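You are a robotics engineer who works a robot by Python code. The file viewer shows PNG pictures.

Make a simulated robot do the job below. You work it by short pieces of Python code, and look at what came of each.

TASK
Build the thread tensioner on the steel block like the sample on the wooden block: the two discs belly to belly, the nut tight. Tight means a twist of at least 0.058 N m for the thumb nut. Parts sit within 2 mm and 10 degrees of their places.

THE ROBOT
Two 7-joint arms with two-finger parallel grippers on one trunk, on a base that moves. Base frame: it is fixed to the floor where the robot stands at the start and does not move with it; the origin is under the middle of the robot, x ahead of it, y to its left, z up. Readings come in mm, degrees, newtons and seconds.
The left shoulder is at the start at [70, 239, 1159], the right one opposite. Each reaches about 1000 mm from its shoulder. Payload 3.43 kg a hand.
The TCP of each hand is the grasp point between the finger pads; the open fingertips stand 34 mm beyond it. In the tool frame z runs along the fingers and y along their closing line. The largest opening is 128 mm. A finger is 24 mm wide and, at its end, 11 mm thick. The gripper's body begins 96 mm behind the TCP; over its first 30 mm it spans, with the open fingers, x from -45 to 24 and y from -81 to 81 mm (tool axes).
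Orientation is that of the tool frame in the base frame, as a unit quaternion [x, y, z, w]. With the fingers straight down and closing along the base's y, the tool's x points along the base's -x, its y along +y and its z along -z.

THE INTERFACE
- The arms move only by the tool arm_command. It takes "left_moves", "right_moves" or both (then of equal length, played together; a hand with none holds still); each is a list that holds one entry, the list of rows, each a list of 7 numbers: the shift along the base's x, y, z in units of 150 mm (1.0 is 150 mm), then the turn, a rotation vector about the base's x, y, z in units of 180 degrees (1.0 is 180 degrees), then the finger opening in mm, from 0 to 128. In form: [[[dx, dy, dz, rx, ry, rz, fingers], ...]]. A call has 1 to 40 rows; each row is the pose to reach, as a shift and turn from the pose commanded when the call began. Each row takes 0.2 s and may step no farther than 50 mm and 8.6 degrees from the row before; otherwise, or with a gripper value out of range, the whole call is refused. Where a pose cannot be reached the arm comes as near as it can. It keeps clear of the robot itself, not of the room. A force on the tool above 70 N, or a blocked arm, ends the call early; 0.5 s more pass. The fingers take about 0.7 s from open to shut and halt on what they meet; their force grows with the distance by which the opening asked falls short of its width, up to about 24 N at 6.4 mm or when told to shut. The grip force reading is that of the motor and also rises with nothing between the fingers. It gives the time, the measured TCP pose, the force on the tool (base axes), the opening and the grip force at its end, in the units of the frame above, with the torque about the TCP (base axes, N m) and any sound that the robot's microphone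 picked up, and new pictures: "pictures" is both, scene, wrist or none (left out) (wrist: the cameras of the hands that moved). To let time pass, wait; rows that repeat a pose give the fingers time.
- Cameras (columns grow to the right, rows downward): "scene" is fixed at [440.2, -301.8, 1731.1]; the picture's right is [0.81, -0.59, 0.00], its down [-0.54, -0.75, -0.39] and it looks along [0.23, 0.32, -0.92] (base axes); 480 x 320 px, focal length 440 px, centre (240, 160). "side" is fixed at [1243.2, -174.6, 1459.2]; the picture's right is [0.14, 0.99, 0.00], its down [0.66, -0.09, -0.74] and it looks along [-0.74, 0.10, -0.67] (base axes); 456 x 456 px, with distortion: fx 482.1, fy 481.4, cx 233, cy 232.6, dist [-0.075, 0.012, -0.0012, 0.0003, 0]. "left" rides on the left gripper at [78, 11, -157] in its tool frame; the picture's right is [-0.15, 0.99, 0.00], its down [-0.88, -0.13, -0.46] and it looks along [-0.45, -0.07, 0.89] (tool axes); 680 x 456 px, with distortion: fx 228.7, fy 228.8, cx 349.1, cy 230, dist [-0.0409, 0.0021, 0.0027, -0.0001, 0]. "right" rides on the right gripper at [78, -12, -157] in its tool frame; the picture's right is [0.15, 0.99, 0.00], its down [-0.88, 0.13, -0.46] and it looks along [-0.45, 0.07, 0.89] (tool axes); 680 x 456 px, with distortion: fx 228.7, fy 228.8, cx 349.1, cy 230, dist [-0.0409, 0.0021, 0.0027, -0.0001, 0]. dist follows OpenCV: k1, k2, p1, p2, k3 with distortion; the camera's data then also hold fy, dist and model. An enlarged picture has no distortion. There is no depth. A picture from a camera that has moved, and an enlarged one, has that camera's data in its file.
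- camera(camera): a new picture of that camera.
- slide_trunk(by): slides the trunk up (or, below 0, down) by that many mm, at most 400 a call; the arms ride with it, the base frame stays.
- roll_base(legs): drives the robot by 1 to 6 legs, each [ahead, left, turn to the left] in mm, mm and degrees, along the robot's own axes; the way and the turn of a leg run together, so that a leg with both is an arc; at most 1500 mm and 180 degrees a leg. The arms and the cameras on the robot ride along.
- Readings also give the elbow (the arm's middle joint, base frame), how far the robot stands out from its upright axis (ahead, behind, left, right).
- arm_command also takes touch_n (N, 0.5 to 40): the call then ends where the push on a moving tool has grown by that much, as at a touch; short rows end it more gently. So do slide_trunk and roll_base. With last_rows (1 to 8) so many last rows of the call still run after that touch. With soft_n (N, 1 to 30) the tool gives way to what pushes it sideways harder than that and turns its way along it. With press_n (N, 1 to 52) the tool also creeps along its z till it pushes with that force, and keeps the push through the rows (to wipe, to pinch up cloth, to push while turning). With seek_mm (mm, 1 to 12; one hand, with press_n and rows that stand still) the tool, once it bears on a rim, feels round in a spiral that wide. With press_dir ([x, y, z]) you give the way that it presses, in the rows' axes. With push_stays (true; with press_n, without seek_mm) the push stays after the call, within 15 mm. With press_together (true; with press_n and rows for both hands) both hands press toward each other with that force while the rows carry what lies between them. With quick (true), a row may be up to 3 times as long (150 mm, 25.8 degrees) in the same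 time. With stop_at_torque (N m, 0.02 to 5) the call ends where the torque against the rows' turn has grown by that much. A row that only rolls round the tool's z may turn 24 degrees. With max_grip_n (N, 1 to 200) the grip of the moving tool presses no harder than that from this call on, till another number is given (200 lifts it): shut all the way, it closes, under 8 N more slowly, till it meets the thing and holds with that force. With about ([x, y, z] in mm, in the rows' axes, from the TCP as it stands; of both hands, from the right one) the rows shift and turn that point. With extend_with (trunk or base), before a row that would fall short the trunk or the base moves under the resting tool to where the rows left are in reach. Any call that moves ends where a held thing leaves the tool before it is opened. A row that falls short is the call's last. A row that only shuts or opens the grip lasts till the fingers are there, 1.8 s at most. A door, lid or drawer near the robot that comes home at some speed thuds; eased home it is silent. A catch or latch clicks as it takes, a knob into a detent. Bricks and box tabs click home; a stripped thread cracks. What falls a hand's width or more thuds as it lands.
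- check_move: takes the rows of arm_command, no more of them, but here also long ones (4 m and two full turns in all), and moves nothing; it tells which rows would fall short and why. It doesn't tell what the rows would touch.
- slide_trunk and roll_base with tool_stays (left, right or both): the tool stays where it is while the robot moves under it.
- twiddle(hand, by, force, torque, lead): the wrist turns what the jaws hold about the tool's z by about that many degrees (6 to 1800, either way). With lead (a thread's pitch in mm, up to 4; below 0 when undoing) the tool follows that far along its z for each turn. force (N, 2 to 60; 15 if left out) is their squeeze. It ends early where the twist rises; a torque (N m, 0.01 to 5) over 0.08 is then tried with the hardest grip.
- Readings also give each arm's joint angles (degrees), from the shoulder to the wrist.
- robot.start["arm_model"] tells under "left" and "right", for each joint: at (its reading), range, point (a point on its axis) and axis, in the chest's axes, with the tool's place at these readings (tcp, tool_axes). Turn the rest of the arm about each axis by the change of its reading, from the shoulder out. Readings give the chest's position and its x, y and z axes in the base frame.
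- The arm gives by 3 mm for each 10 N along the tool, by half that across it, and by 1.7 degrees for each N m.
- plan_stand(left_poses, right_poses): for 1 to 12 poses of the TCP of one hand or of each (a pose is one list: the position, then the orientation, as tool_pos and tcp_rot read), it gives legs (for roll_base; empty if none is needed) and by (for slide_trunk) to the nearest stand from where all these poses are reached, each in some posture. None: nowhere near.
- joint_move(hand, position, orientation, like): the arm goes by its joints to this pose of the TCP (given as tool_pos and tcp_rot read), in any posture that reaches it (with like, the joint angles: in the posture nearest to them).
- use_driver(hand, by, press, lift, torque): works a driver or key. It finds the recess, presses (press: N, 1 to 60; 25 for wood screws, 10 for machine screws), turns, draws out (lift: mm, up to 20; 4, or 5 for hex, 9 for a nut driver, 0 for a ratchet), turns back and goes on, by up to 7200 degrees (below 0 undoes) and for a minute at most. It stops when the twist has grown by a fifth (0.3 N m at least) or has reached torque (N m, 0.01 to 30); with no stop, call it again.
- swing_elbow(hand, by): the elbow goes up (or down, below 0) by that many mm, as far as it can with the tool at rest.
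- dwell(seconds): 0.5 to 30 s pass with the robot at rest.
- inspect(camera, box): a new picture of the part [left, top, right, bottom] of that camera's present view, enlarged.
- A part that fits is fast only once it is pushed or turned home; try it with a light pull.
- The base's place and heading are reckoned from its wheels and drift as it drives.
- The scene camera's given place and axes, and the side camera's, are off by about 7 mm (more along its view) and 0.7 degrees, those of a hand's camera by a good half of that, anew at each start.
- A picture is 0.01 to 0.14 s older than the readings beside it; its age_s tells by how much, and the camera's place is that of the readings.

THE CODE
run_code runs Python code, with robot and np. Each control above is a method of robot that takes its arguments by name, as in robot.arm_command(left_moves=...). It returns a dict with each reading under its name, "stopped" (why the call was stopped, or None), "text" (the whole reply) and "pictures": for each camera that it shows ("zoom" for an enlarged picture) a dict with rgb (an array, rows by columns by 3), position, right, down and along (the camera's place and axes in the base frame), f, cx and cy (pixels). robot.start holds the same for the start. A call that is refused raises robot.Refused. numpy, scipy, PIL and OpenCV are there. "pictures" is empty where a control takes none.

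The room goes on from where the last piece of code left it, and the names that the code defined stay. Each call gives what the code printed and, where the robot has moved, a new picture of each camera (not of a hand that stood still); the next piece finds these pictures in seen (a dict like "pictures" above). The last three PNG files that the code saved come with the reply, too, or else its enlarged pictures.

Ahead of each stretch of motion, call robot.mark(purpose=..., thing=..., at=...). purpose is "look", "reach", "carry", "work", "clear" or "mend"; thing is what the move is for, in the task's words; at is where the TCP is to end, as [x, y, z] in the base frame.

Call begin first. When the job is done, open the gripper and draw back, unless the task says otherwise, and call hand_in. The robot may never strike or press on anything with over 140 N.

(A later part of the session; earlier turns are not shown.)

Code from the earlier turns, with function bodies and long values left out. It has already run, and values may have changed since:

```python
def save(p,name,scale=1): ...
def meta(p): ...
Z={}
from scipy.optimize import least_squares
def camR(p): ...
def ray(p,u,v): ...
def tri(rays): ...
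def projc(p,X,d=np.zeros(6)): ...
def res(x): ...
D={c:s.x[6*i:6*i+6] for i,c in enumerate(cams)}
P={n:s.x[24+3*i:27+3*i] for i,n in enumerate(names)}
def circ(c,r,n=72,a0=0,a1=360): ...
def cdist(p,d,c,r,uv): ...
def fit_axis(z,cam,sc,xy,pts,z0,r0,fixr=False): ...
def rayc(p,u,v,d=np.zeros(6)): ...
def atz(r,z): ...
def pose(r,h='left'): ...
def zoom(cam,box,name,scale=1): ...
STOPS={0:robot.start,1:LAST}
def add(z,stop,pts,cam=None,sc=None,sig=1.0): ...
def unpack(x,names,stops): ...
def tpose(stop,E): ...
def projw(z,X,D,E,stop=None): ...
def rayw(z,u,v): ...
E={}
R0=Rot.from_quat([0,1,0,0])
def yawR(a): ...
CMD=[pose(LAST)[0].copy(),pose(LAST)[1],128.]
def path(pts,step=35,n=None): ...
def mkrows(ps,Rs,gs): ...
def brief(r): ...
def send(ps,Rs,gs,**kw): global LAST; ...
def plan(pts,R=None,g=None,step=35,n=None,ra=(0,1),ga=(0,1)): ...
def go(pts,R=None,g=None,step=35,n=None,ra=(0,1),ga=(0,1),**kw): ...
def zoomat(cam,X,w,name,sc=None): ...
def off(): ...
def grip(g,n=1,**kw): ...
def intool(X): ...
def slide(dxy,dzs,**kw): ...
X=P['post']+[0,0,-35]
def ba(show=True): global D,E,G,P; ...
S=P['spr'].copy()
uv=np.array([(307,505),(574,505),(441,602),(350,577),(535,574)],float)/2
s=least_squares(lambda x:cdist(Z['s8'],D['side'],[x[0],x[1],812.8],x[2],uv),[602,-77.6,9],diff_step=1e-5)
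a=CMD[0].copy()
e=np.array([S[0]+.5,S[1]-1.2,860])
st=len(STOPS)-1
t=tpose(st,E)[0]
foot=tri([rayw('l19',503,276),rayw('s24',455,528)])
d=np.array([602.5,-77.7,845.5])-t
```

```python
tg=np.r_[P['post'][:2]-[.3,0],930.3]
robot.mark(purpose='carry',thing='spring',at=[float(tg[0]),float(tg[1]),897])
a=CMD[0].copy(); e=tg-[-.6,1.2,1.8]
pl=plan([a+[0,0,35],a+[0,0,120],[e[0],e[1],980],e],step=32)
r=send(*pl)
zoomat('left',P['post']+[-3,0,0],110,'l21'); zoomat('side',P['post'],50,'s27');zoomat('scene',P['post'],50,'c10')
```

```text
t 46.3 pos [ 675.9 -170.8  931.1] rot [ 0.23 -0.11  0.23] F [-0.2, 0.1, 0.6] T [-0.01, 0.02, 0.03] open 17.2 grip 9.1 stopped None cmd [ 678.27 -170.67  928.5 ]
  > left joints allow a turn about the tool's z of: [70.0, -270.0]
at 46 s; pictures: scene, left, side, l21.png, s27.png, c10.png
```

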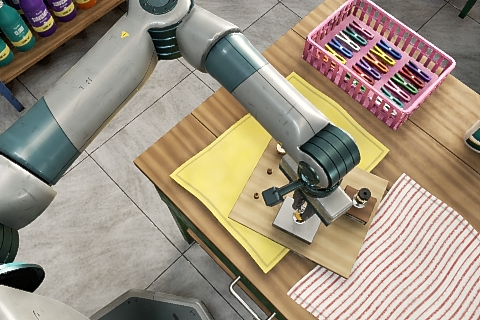

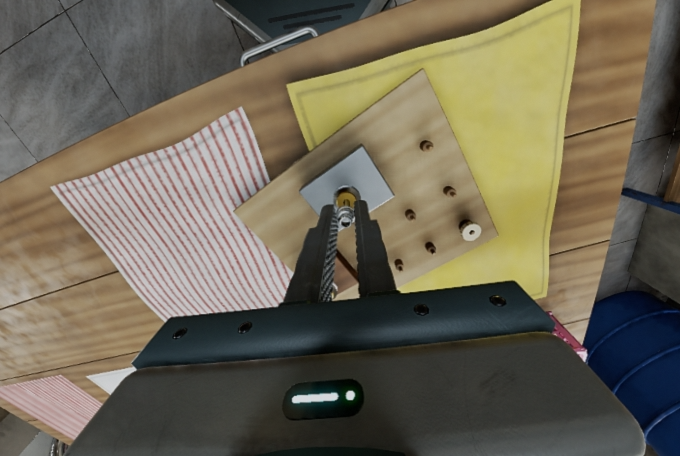

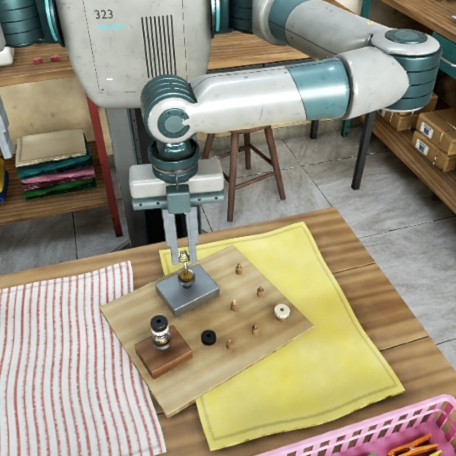

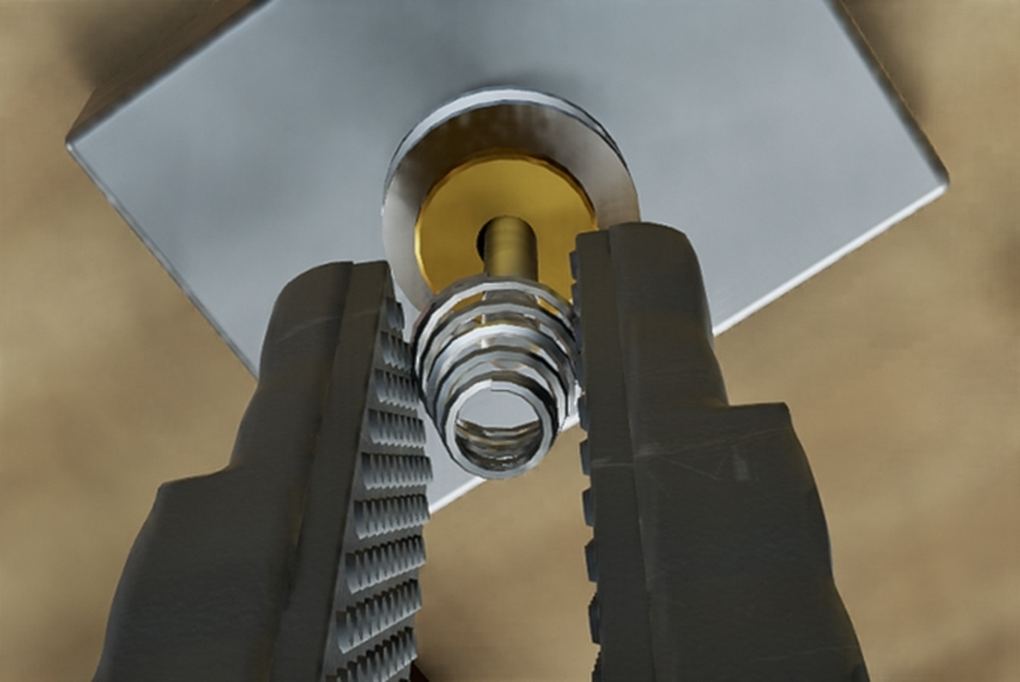

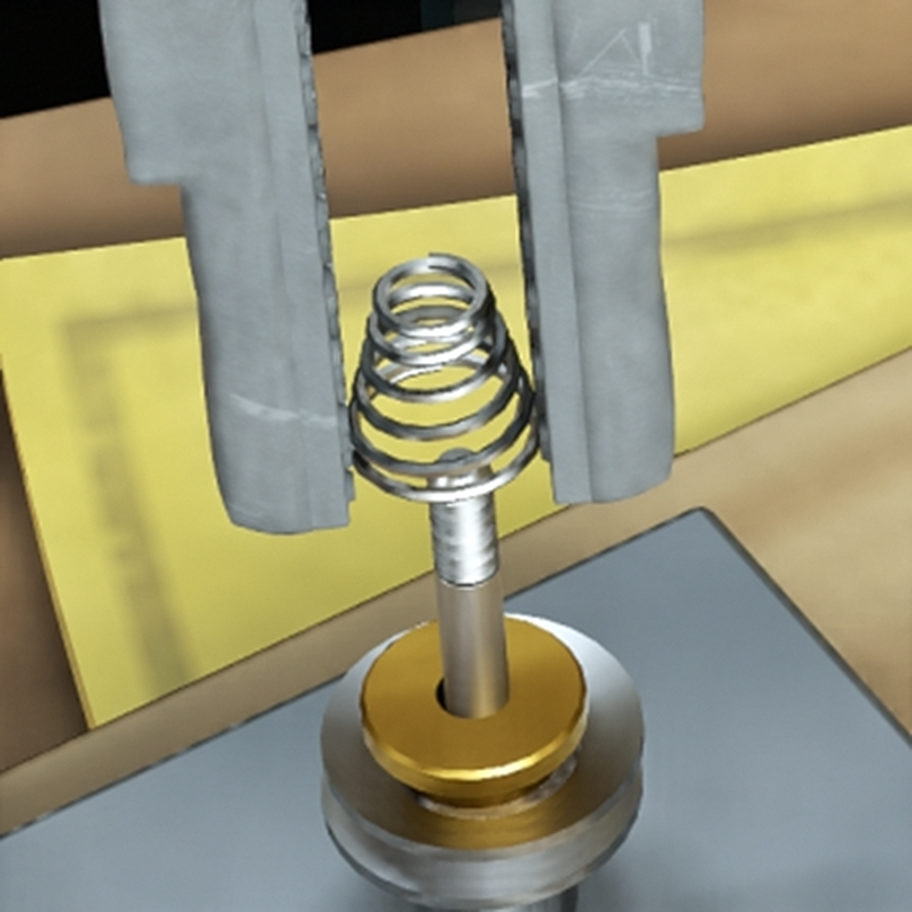

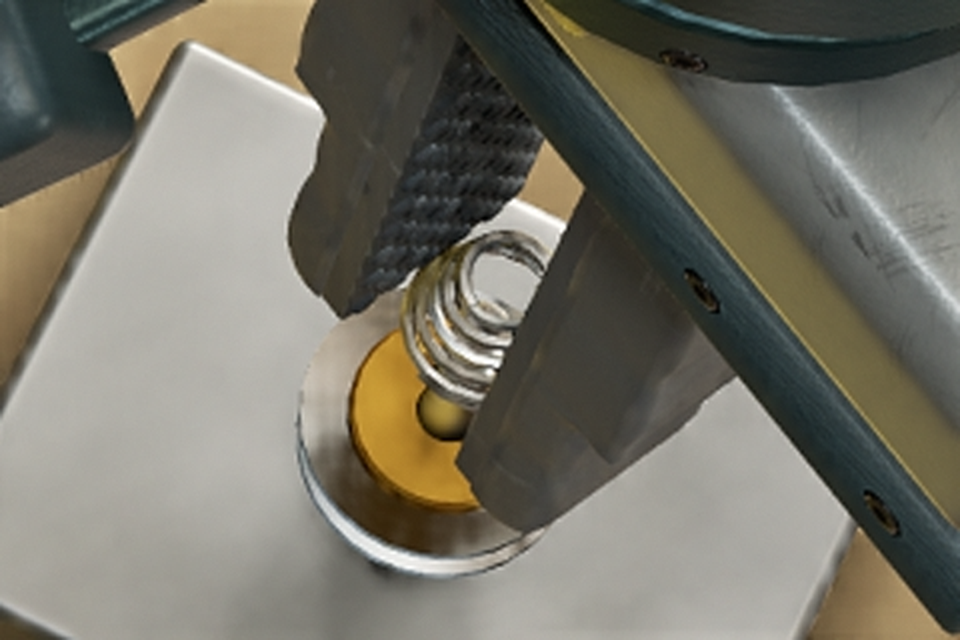

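```python
st=len(STOPS)-1
P['spr3']=np.array([677,-170,914.])
add('l21',st,{(1,-1):(389,260),(1,1):(576,235),'spr3':(500,428),'k2':(949,184),'k4':(64,143)},sig=1.5); add('s27',st,{(-1,-1):(350,526),(-1,1):(554,502),'spr3':(431,297)},sig=1.5); add('c10',st,{'spr3':(508,280)},sig=2); ba(False)
f=tri([rayw('l21',497,352),rayw('s27',445,435)])
d=P['post']-P['spr3']; print(P['spr3'],f,intool(P['spr3']),d)
if np.linalg.norm(d[:2])<2.5:
    dz=P['spr3'][2]-17.8-861.7; print(dz)
    r=slide(d[:2]*.45,[2,6,10,14,18,21,24,28,dz-3,dz-1,dz],touch_n=3)
    zoomat('left',X+[0,0,12],80,'l22'); zoomat('side',X+[0,0,12],60,'s28')
```

```text
cost 204.8 n 186 E last [ 0.04 -0.22 -0.53  0.01 -0.01  0.  ]
out f7 (1, 1) [-0.84 -3.51]
out l4 (1, -1) [-3.18 -1.51]
out l10 (1, -1) [3.01 4.09]
out l10 (1, 1) [2.91 3.99]
out l12 (1, -1) [-1.07 -3.01]
out l12 (1, 1) [-1.6 -3.1]
out l13 (1, -1) [4.08 0.21]
out l17 (1, -1) [1.02 3.7 ]
out l17 (1, 1) [1.36 3.41]
out l21 (1, -1) [-3.12 -2.21]
[ 677.01 -170.15  912.58] (array([ 676.94, -170.3 ,  895.07]), [np.float64(0.11696682290940957), np.float64(0.11696682290939592)]) [-1.03  0.78 18.  ] [  0.92   0.68 -20.1 ]
33.08359851595276
t 48.8 pos [ 678.1 -170.9  898.9] rot [ 0.23 -0.11  0.23] F [-0.4, 1.0, 0.8] T [-0.01, 0.03, 0.02] open 17.2 grip 8.9 stopped None cmd [ 678.68 -170.37  895.42]
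  > left joints allow a turn about the tool's z of: [70.0, -270.0]
at 49 s; pictures: scene, left, side, l22.png, s28.png
```

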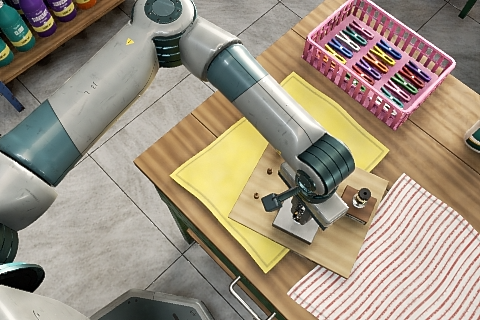

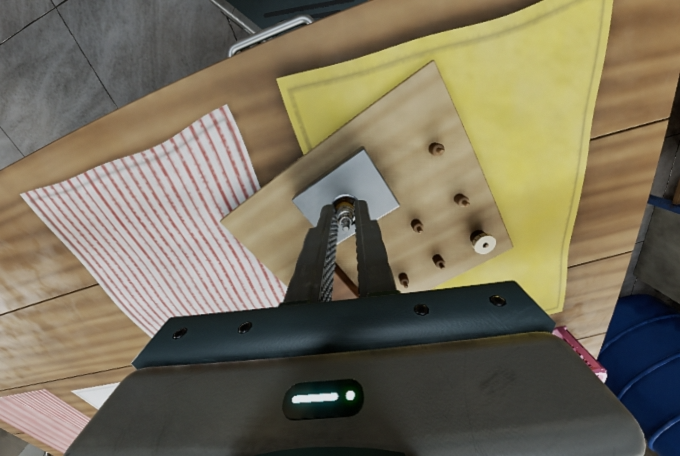

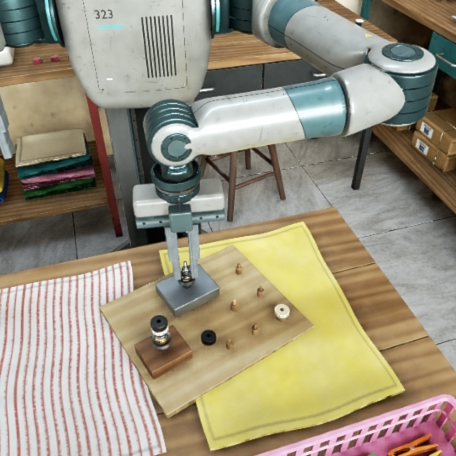

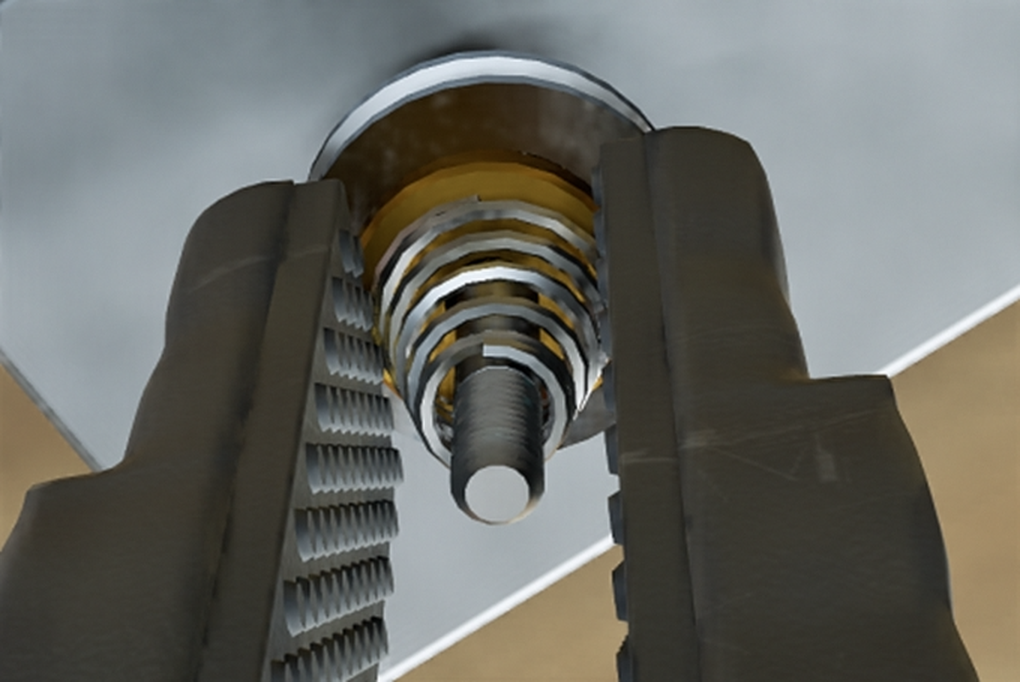

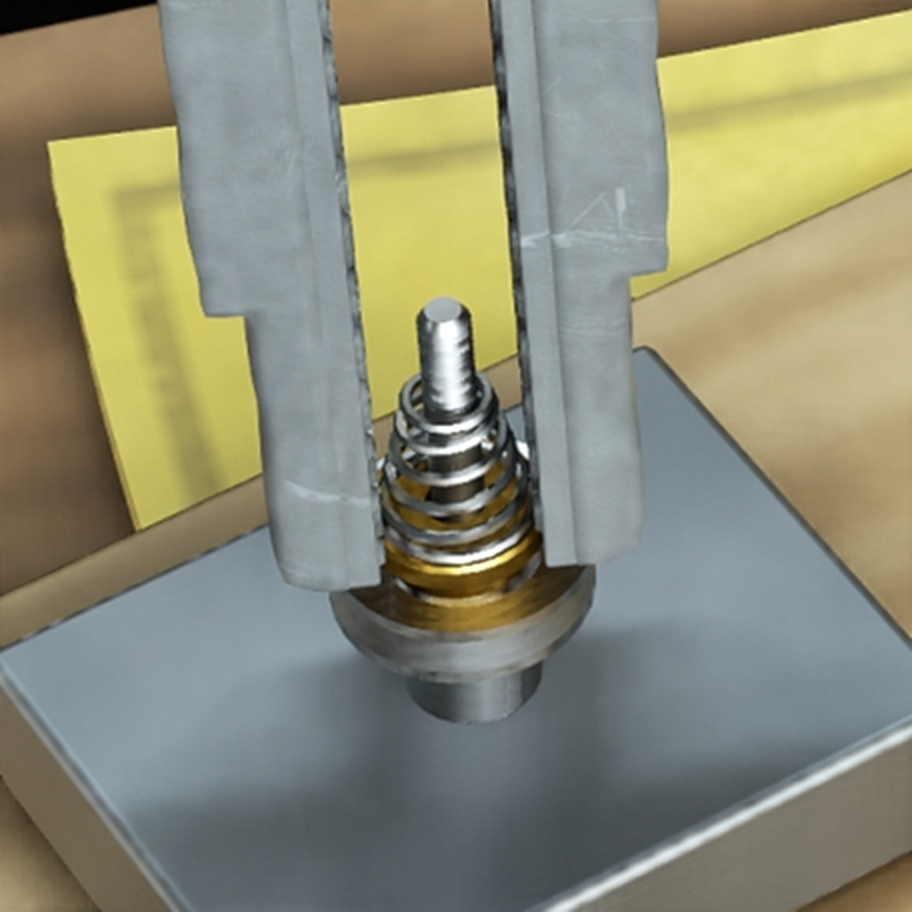

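```python
print(tri([rayw('l22',492,410),rayw('s28',448,402)]))
cD=tri([rayw('s3',621,413),rayw('c3',388,146),rayw('l3',864,152)])[0]; print(cD)
robot.mark(purpose='clear',thing='spring',at=[678,-170,940])
send([CMD[0]+[0,0,.8]],[CMD[1]],[35])
robot.mark(purpose='reach',thing='dial',at=[float(cD[0]),float(cD[1]),859])
a=CMD[0].copy(); e=np.array([cD[0]+.7,cD[1]-1.4,872])
r=go([a+[0,0,35],a+[0,0,75],[e[0],e[1],955],e],step=36)
zoomat('left',cD,100,'l23'); zoomat('side',cD,60,'s29'); zoomat('side',X+[0,0,12],60,'s30')
```

```text
(array([ 678.26, -169.35,  878.21]), [np.float64(0.2391941626874403), np.float64(0.23919416268747476)])
[751.71 -17.99 832.02]
t 49.4 pos [ 678.  -169.6  897.7] rot [ 0.23 -0.11  0.23] F [0.1, 0.5, -0.2] T [0.01, -0.01, -0.02] open 34.3 grip 0.1 stopped None cmd [ 678.68 -170.37  896.22]
  > left joints allow a turn about the tool's z of: [70.0, -270.0]
t 52.3 pos [750.8 -15.6 875.3] rot [0.   0.11 0.23] F [-0.4, 0.4, 0.3] T [0.05, 0.03, -0.01] open 34.3 grip 0.1 stopped None cmd [752.41 -19.39 872.  ]
  > left joints allow a turn about the tool's z of: [50.0, -290.0]
at 52 s; pictures: scene, left, side, l23.png, s29.png, s30.png
```

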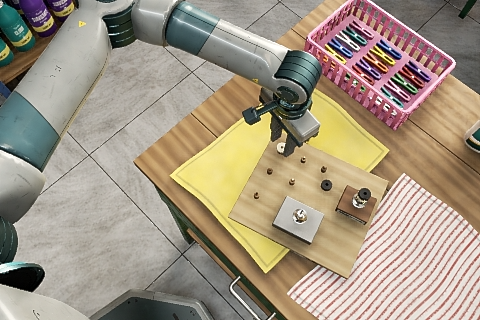

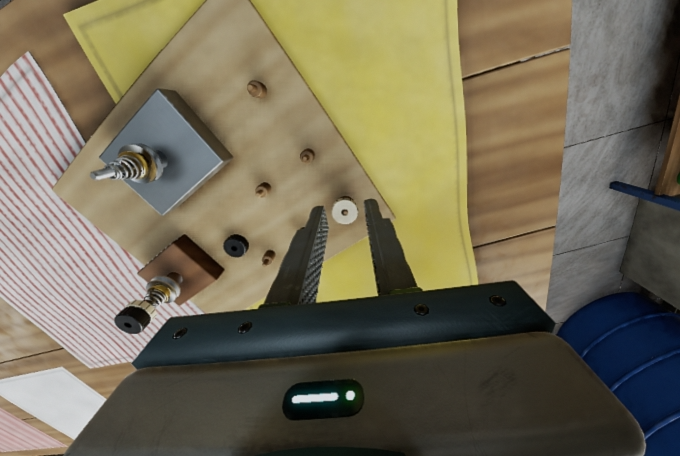

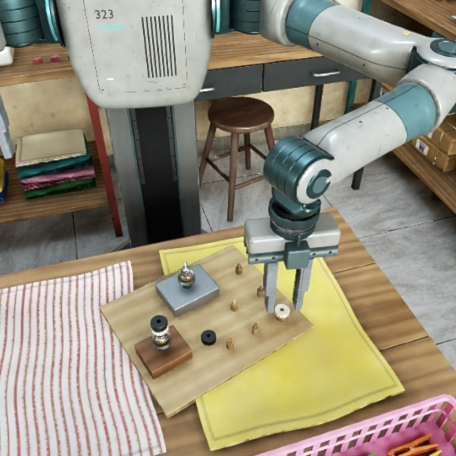

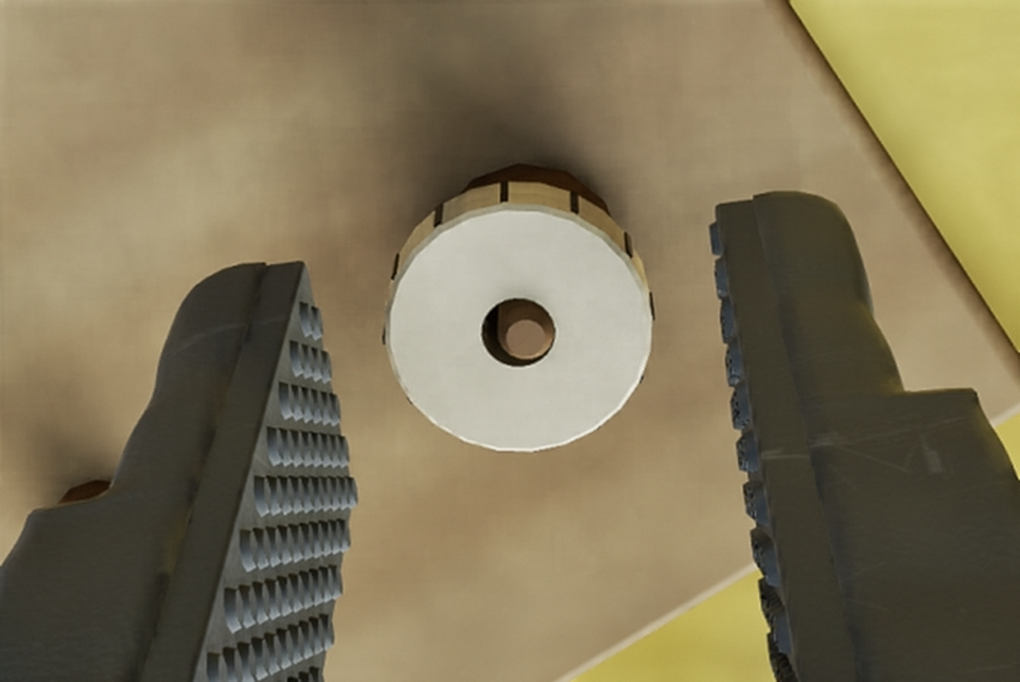

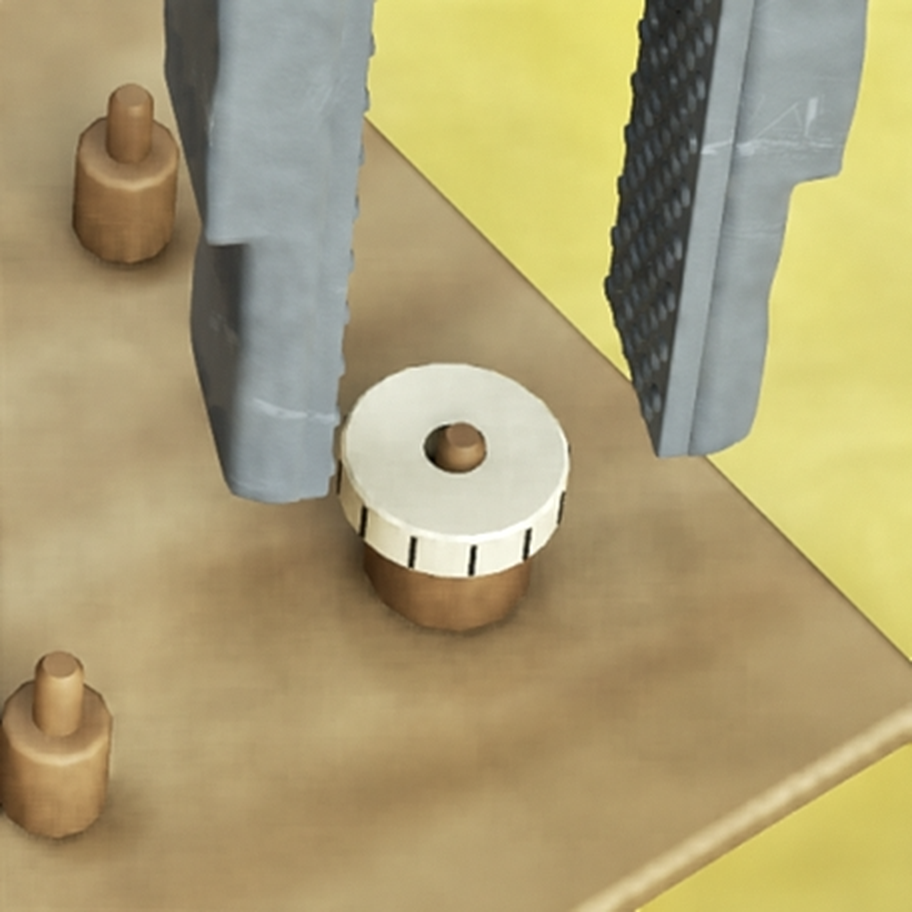

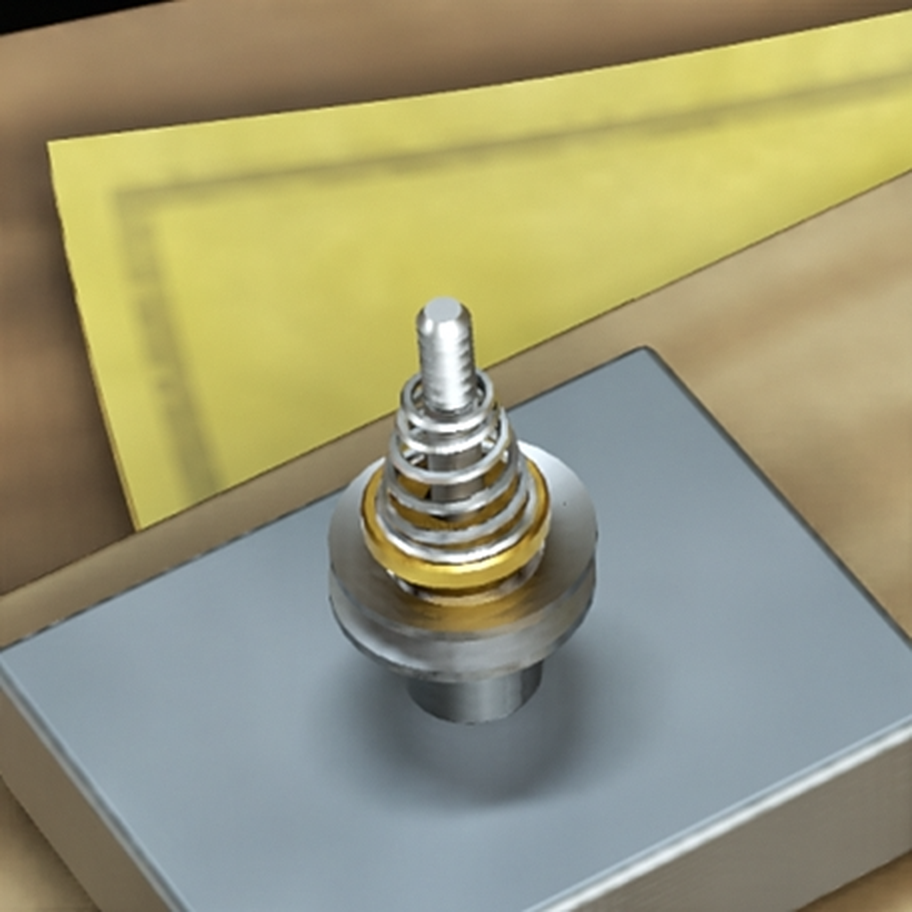

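```python
st=len(STOPS)-1
add('l23',st,{'pD':(526,339),(1,-1):(304,261),(1,1):(715,205)},sig=1.5); add('s29',st,{(-1,-1):(328,495),(-1,1):(658,458),'pD':(461,435),'pB':(60,665),'pA':(131,95)},sig=1.4); ba(False)
cD=tri([rayw('l23',519,331),rayw('s29',455,448)])[0]; t=tpose(st,E)[0]; d=np.r_[P['pD'][:2],cD[2]-7+34]-t; print(cD,t,d)
r=go([CMD[0]+d*[.7,.75,1]],n=3)
r=grip(0,max_grip_n=15)
zoomat('left',cD,70,'l24'); zoomat('side',cD,50,'s31')
```

```text
cost 231.1 n 194 E last [ 0.05  0.15 -0.46  0.01  0.   -0.01]
out f7 (1, 1) [-1.23 -3.52]
out l4 (1, -1) [-3.41 -1.48]
out l10 (1, -1) [2.74 4.13]
out l10 (1, 1) [2.65 4.01]
out l12 (1, 1) [-1.82 -3.09]
out l13 (1, -1) [3.86 0.23]
out l17 (1, -1) [0.82 3.72]
out l17 (1, 1) [1.17 3.43]
out l21 (1, -1) [-3.32 -2.18]
out l23 (1, -1) [ 4.56 -0.3 ]
out l23 (1, 1) [ 4.06 -0.58]
[751.68 -18.08 832.06] [750.85 -15.45 874.84] [  0.78  -2.   -15.78]
t 53.3 pos [751.9 -19.9 858.1] rot [0.   0.11 0.23] F [0.1, -0.2, 0.1] T [-0.02, 0.03, 0.01] open 34.3 grip 0.0 stopped None cmd [752.95 -20.89 856.22]
  > left joints allow a turn about the tool's z of: [50.0, -290.0]
t 54.7 pos [751.6 -19.4 857.9] rot [0.11 0.23 0.11] F [0.3, 2.7, 1.1] T [0.09, -0.02, 0.01] open 23.2 grip 13.4 stopped None cmd [752.95 -20.89 856.22]
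  > left joints allow a turn about the tool's z of: [50.0, -290.0]
at 55 s; pictures: scene, left, side, l24.png, s31.png
```

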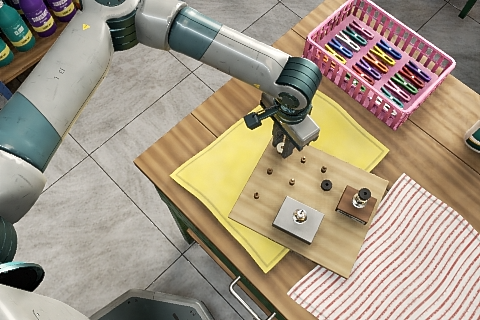

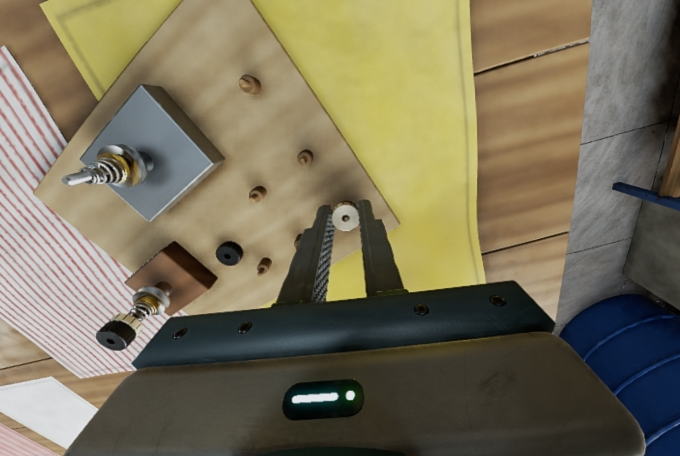

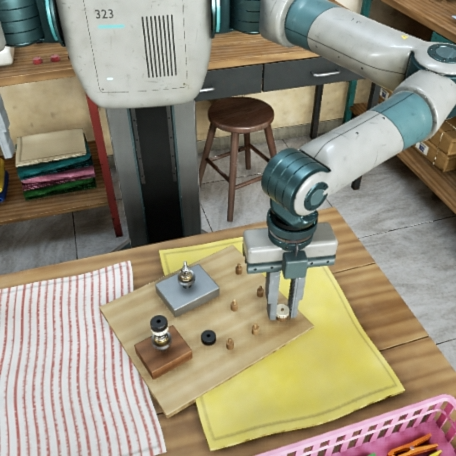

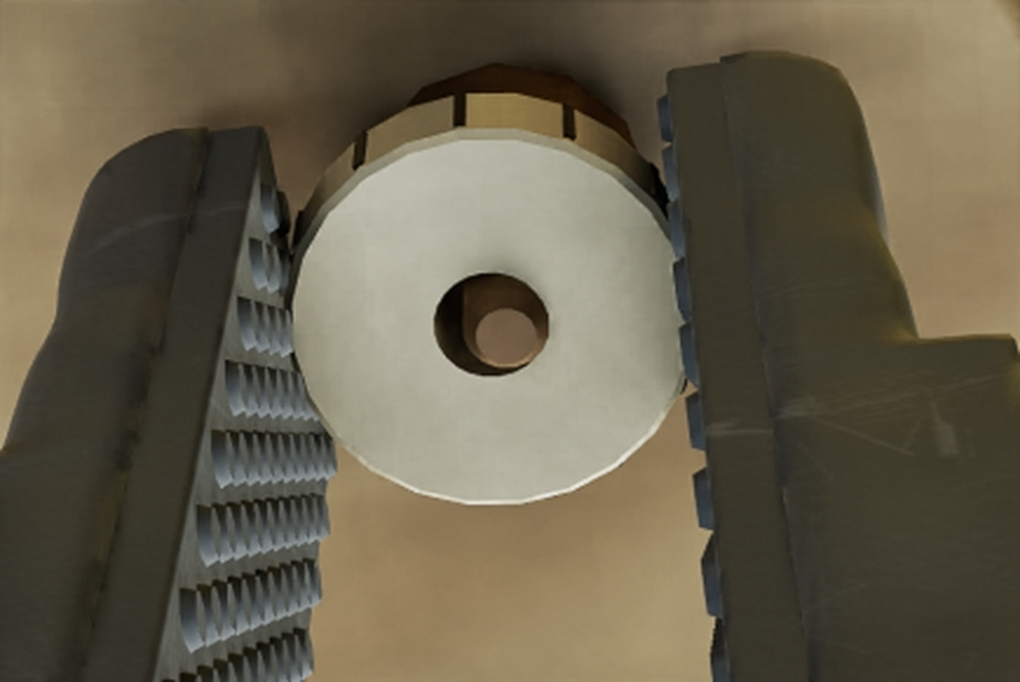

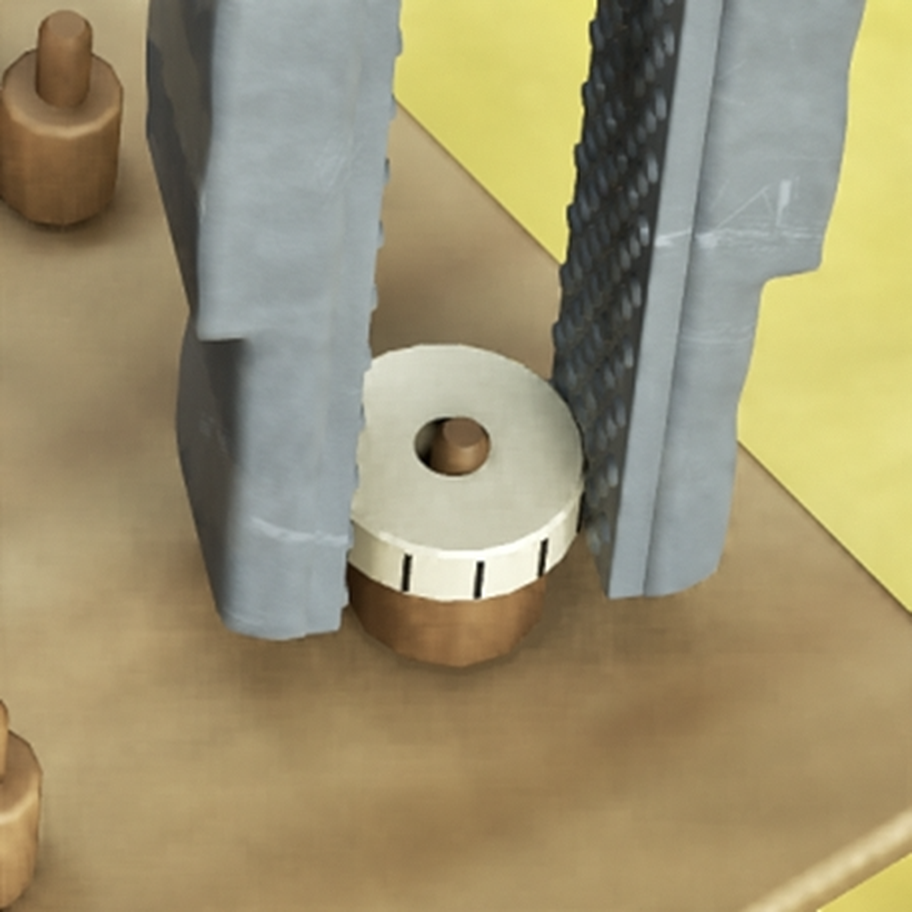

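```python
st=len(STOPS)-1
P['dial2']=cD.copy()
add('l24',st,{'pD':(507,337),(1,-1):(264,125),(1,1):(667,71),'dial2':(491,324)},sig=2.4); add('s31',st,{(-1,-1):(340,629),(-1,1):(608,598),'dial2':(451,445),'pD':(462,433)},sig=1.5); ba(False)
print(P['dial2'],intool(P['dial2'])); h=R0.apply(intool(P['dial2']))
tg=np.r_[P['post'][:2]-h[:2],929.5]
robot.mark(purpose='carry',thing='dial',at=[float(tg[0]),float(tg[1]),913])
a=CMD[0].copy(); e=tg-[-1,.7,2]
r=go([a+[0,1.5,8],a+[0,1.5,40],a+[0,1,105],[e[0],e[1],980],e],step=36)
zoomat('left',P['post']+[-3,0,0],110,'l25'); zoomat('side',P['post'],50,'s32');zoomat('scene',P['post'],50,'c11')
```

```text
cost 236.1 n 202 E last [ 0.3   0.54 -0.28  0.01 -0.    0.01]
out f7 (1, 1) [-1.11 -3.48]
out l4 (1, -1) [-3.34 -1.47]
out l10 (1, -1) [2.83 4.15]
out l10 (1, 1) [2.72 4.03]
out l12 (1, 1) [-1.77 -3.07]
out l13 (1, -1) [3.92 0.25]
out l17 (1, -1) [0.88 3.74]
out l17 (1, 1) [1.21 3.44]
out l21 (1, -1) [-3.26 -2.17]
out l23 (1, -1) [ 4.62 -0.29]
out l23 (1, 1) [ 4.11 -0.57]
[751.55 -18.34 832.25] [ 0.26  0.47 25.37]
t 58.4 pos [ 678.9 -168.9  929.1] rot [0.11 0.23 0.11] F [0.2, -0.3, 1.2] T [0.0, -0.02, -0.01] open 23.2 grip 13.4 stopped None cmd [ 679.18 -170.63  927.5 ]
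  > left joints allow a turn about the tool's z of: [70.0, -270.0]
at 58 s; pictures: scene, left, side, l25.png, s32.png, c11.png
```

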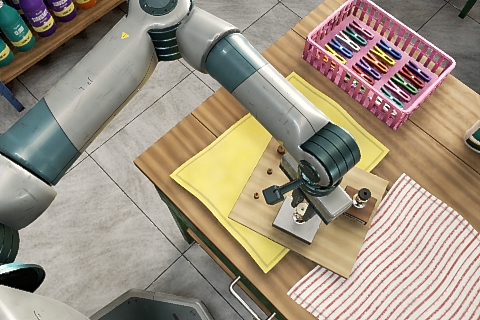

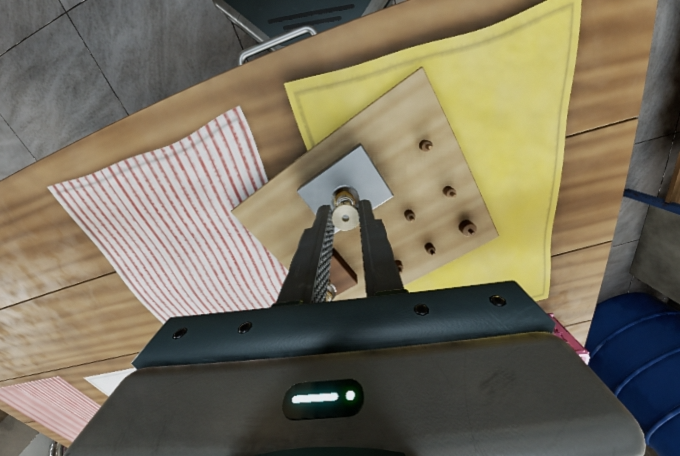

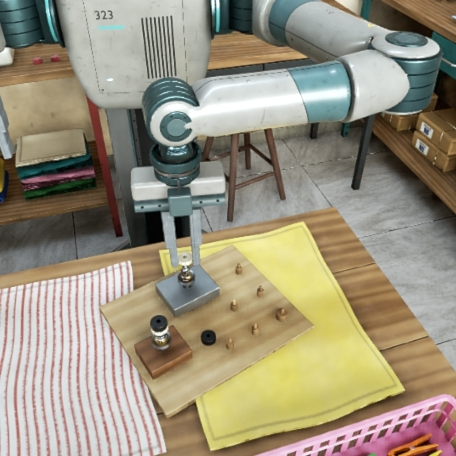

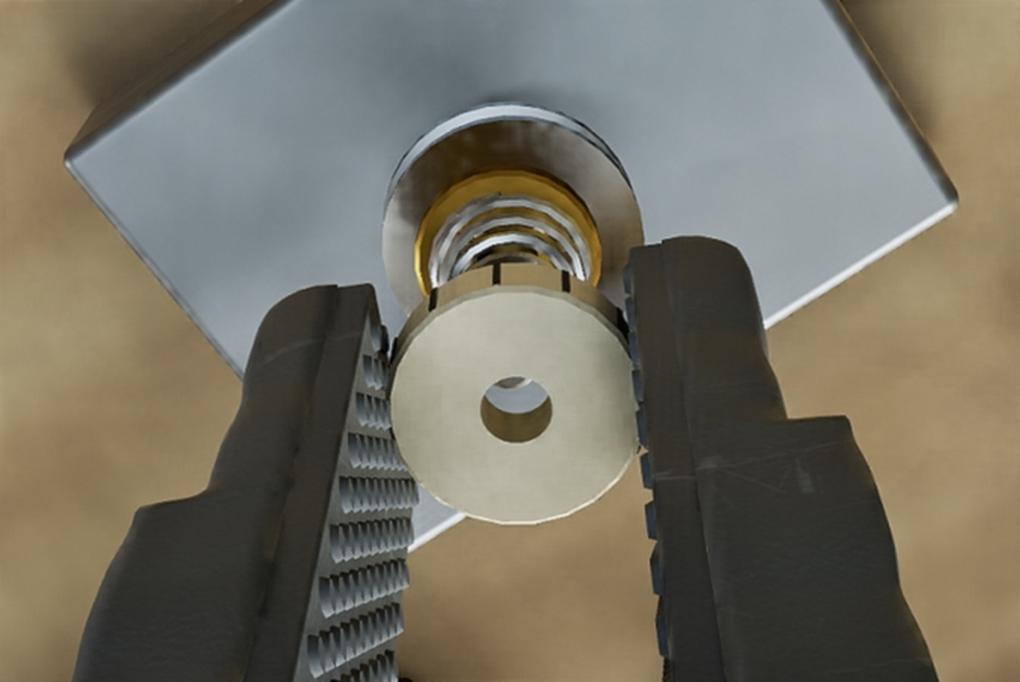

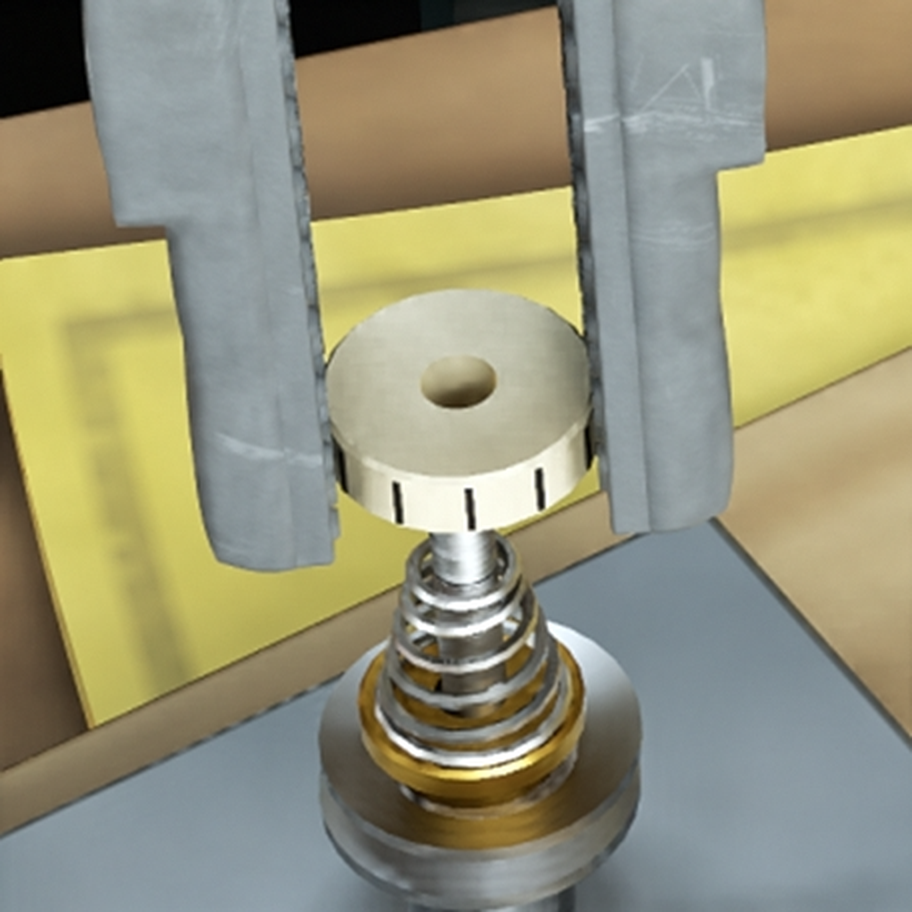

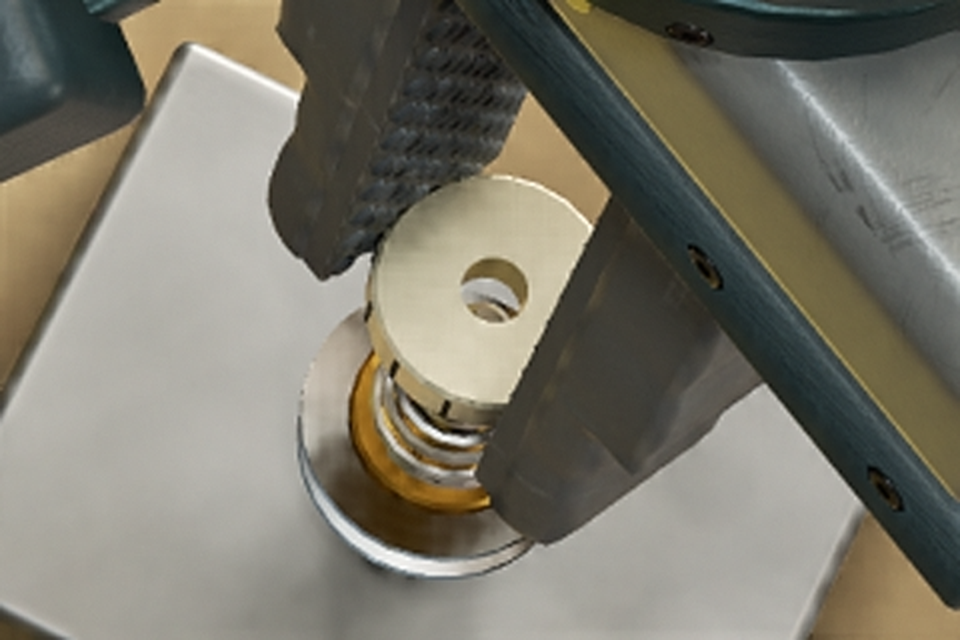

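```python
st=len(STOPS)-1
P['dial3']=np.array([678,-169,903.])
add('l25',st,{'post':(510,368),(1,-1):(373,283),(1,1):(629,248),'dial3':(516,409),'k2':(959,203),'k4':(62,159)},sig=1.6); add('s32',st,{(-1,-1):(333,564),(-1,1):(612,534),'dial3':(458,382)},sig=1.5); add('c11',st,{'dial3':(495,290)},sig=1.5); ba(False)
d=P['post']-P['dial3']; print(P['dial3'],intool(P['dial3']),d)
d2=tri([rayw('s12',458,463),rayw('c8',486,324)])[0]-tri([rayw('s32',458,382),rayw('c11',495,290)])[0]; print(d2)
if np.linalg.norm(d2[:2])<1.6:
    dz=P['dial3'][2]-886.0
    r=slide(d2[:2]*.75,[1,3,5,8,11,dz-3,dz-1,dz],touch_n=4)
    zoomat('left',X+[0,0,22],80,'l26'); zoomat('side',X+[0,0,18],60,'s33')
```

```text
cost 238.4 n 212 E last [-0.24  0.03 -0.61  0.01 -0.    0.  ]
out f7 (1, 1) [-1.07 -3.46]
out l4 (1, -1) [-3.33 -1.48]
out l10 (1, -1) [2.84 4.14]
out l10 (1, 1) [2.75 4.03]
out l12 (1, 1) [-1.74 -3.07]
out l13 (1, -1) [3.94 0.25]
out l17 (1, -1) [0.89 3.73]
out l17 (1, 1) [1.24 3.44]
out l21 (1, -1) [-3.24 -2.17]
out l23 (1, -1) [ 4.63 -0.3 ]
out l23 (1, 1) [ 4.13 -0.56]
[ 678.06 -168.69  902.82] [ 0.5   0.13 25.67] [ -0.11  -0.76 -10.19]
[  0.02  -0.66 -10.25]
t 60.5 pos [ 677.1 -169.6  911.8] rot [0.11 0.23 0.11] F [0.1, -0.1, 0.6] T [-0.03, 0.03, 0.04] open 23.2 grip 13.8 stopped None cmd [ 679.19 -171.12  910.68]
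  > left joints allow a turn about the tool's z of: [70.0, -260.0]
at 60 s; pictures: scene, left, side, l26.png, s33.png
```

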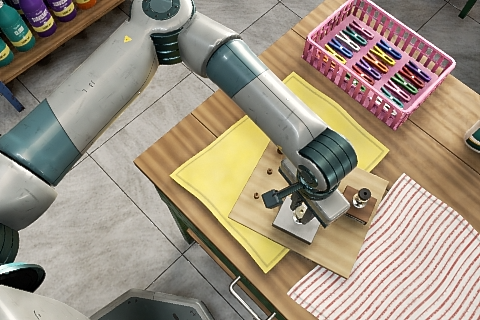

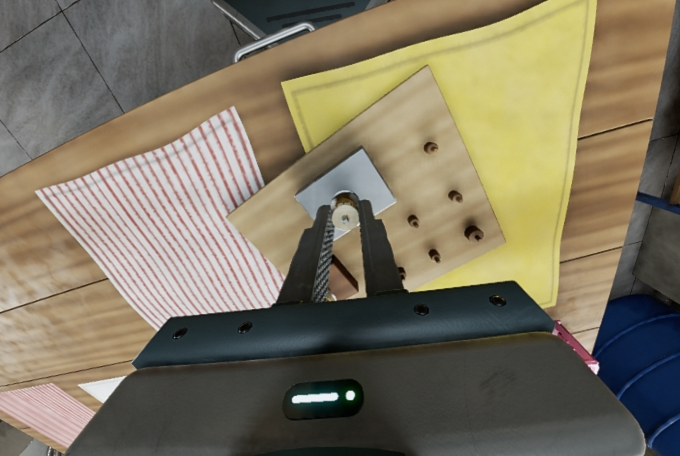

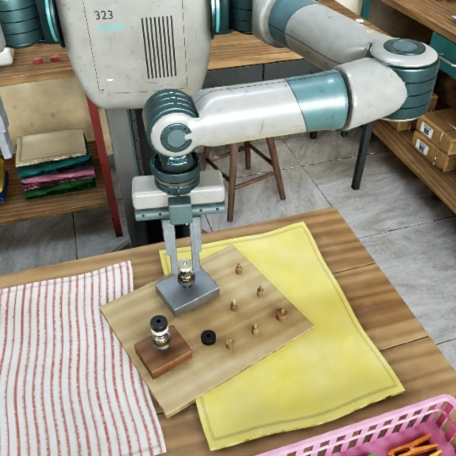

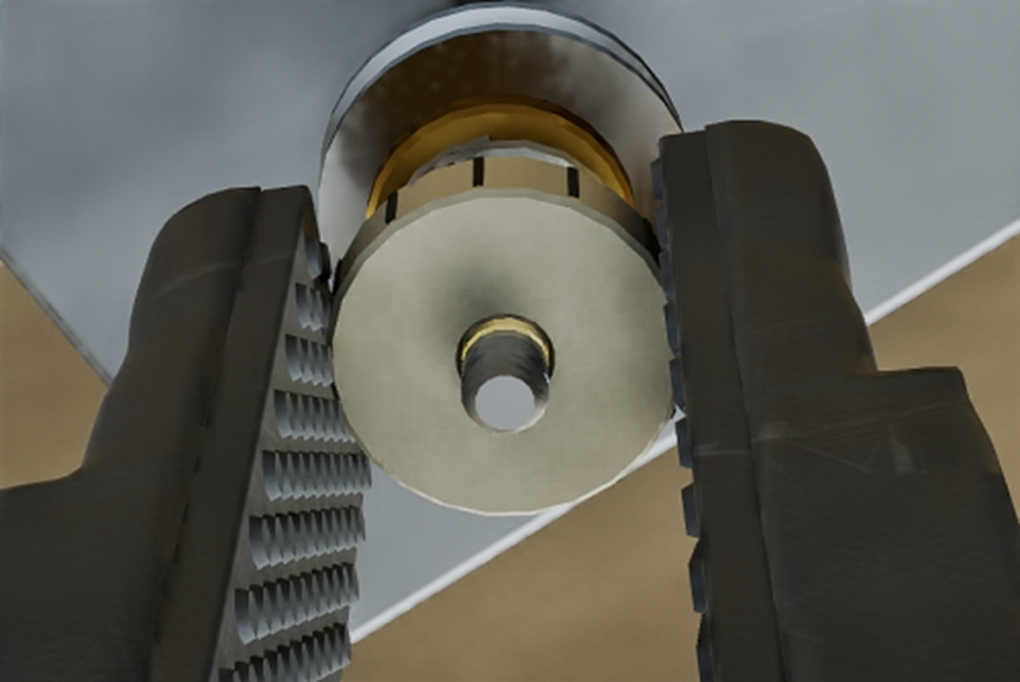

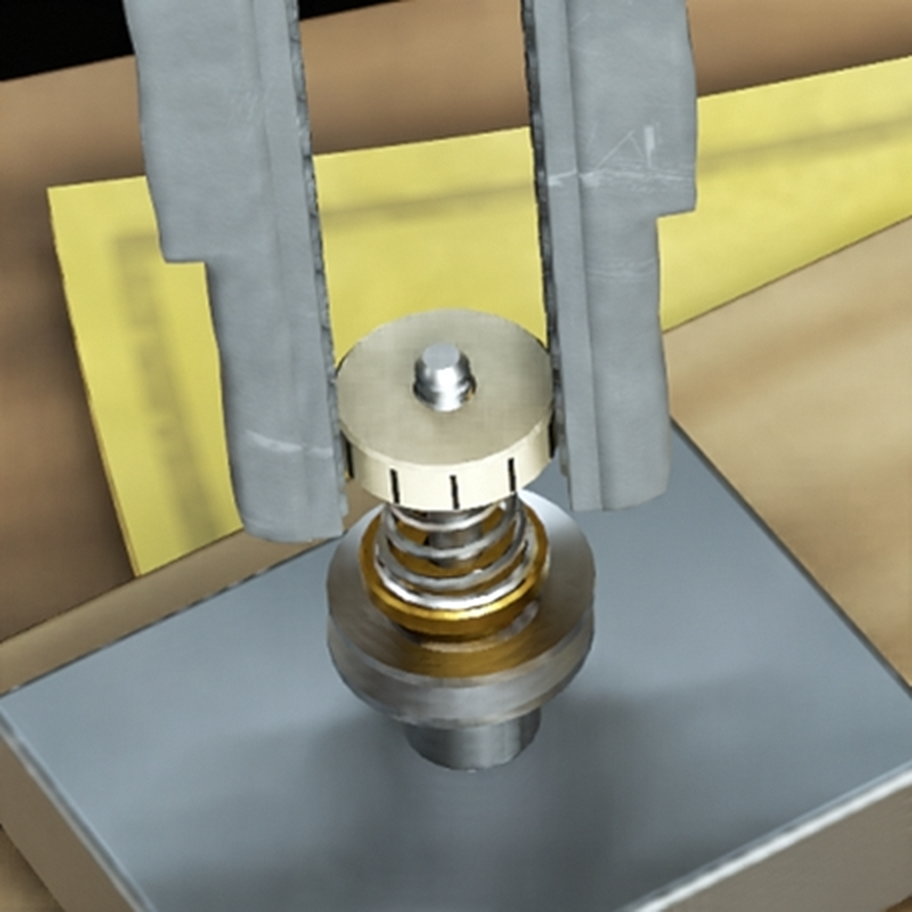

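```python
print(tri([rayw('l26',504,358),rayw('s33',444,389)]))
N=P['nut'].copy(); print(N)
robot.mark(purpose='clear',thing='dial',at=[678,-170,945])
grip(34)
robot.mark(purpose='reach',thing='thumb nut',at=[float(N[0]),float(N[1]),850])
a=CMD[0].copy(); e=np.array([N[0]+.7,N[1]-1.2,864])
r=go([a+[0,0,25],a+[0,0,60],[e[0],e[1],955],e],R=yawR(90),n=17)
zoomat('left',N,100,'l27'); zoomat('side',N+[0,0,5],70,'s34'); zoomat('scene',N,60,'c12')
```

```text
(array([ 678.18, -170.2 ,  887.7 ]), [np.float64(0.7517095120786143), np.float64(0.7517095120786244)])
[ 779.92 -143.5   822.93]
t 61.2 pos [ 677.4 -169.7  913.1] rot [-0.11 -0.11  0.23] F [0.0, -0.3, -0.1] T [-0.05, 0.02, 0.02] open 34.3 grip 0.0 stopped None cmd [ 679.19 -171.12  910.68]
  > left joints allow a turn about the tool's z of: [70.0, -260.0]
t 64.9 pos [ 779.4 -143.6  864.1] rot [ 0.38  0.   89.84] F [0.5, 0.6, 0.1] T [-0.02, 0.01, 0.01] open 34.3 grip 0.0 stopped None cmd [ 780.62 -144.7   864.  ]
  > left joints allow a turn about the tool's z of: [140.0, -190.0]
at 65 s; pictures: scene, left, side, l27.png, s34.png, c12.png
```

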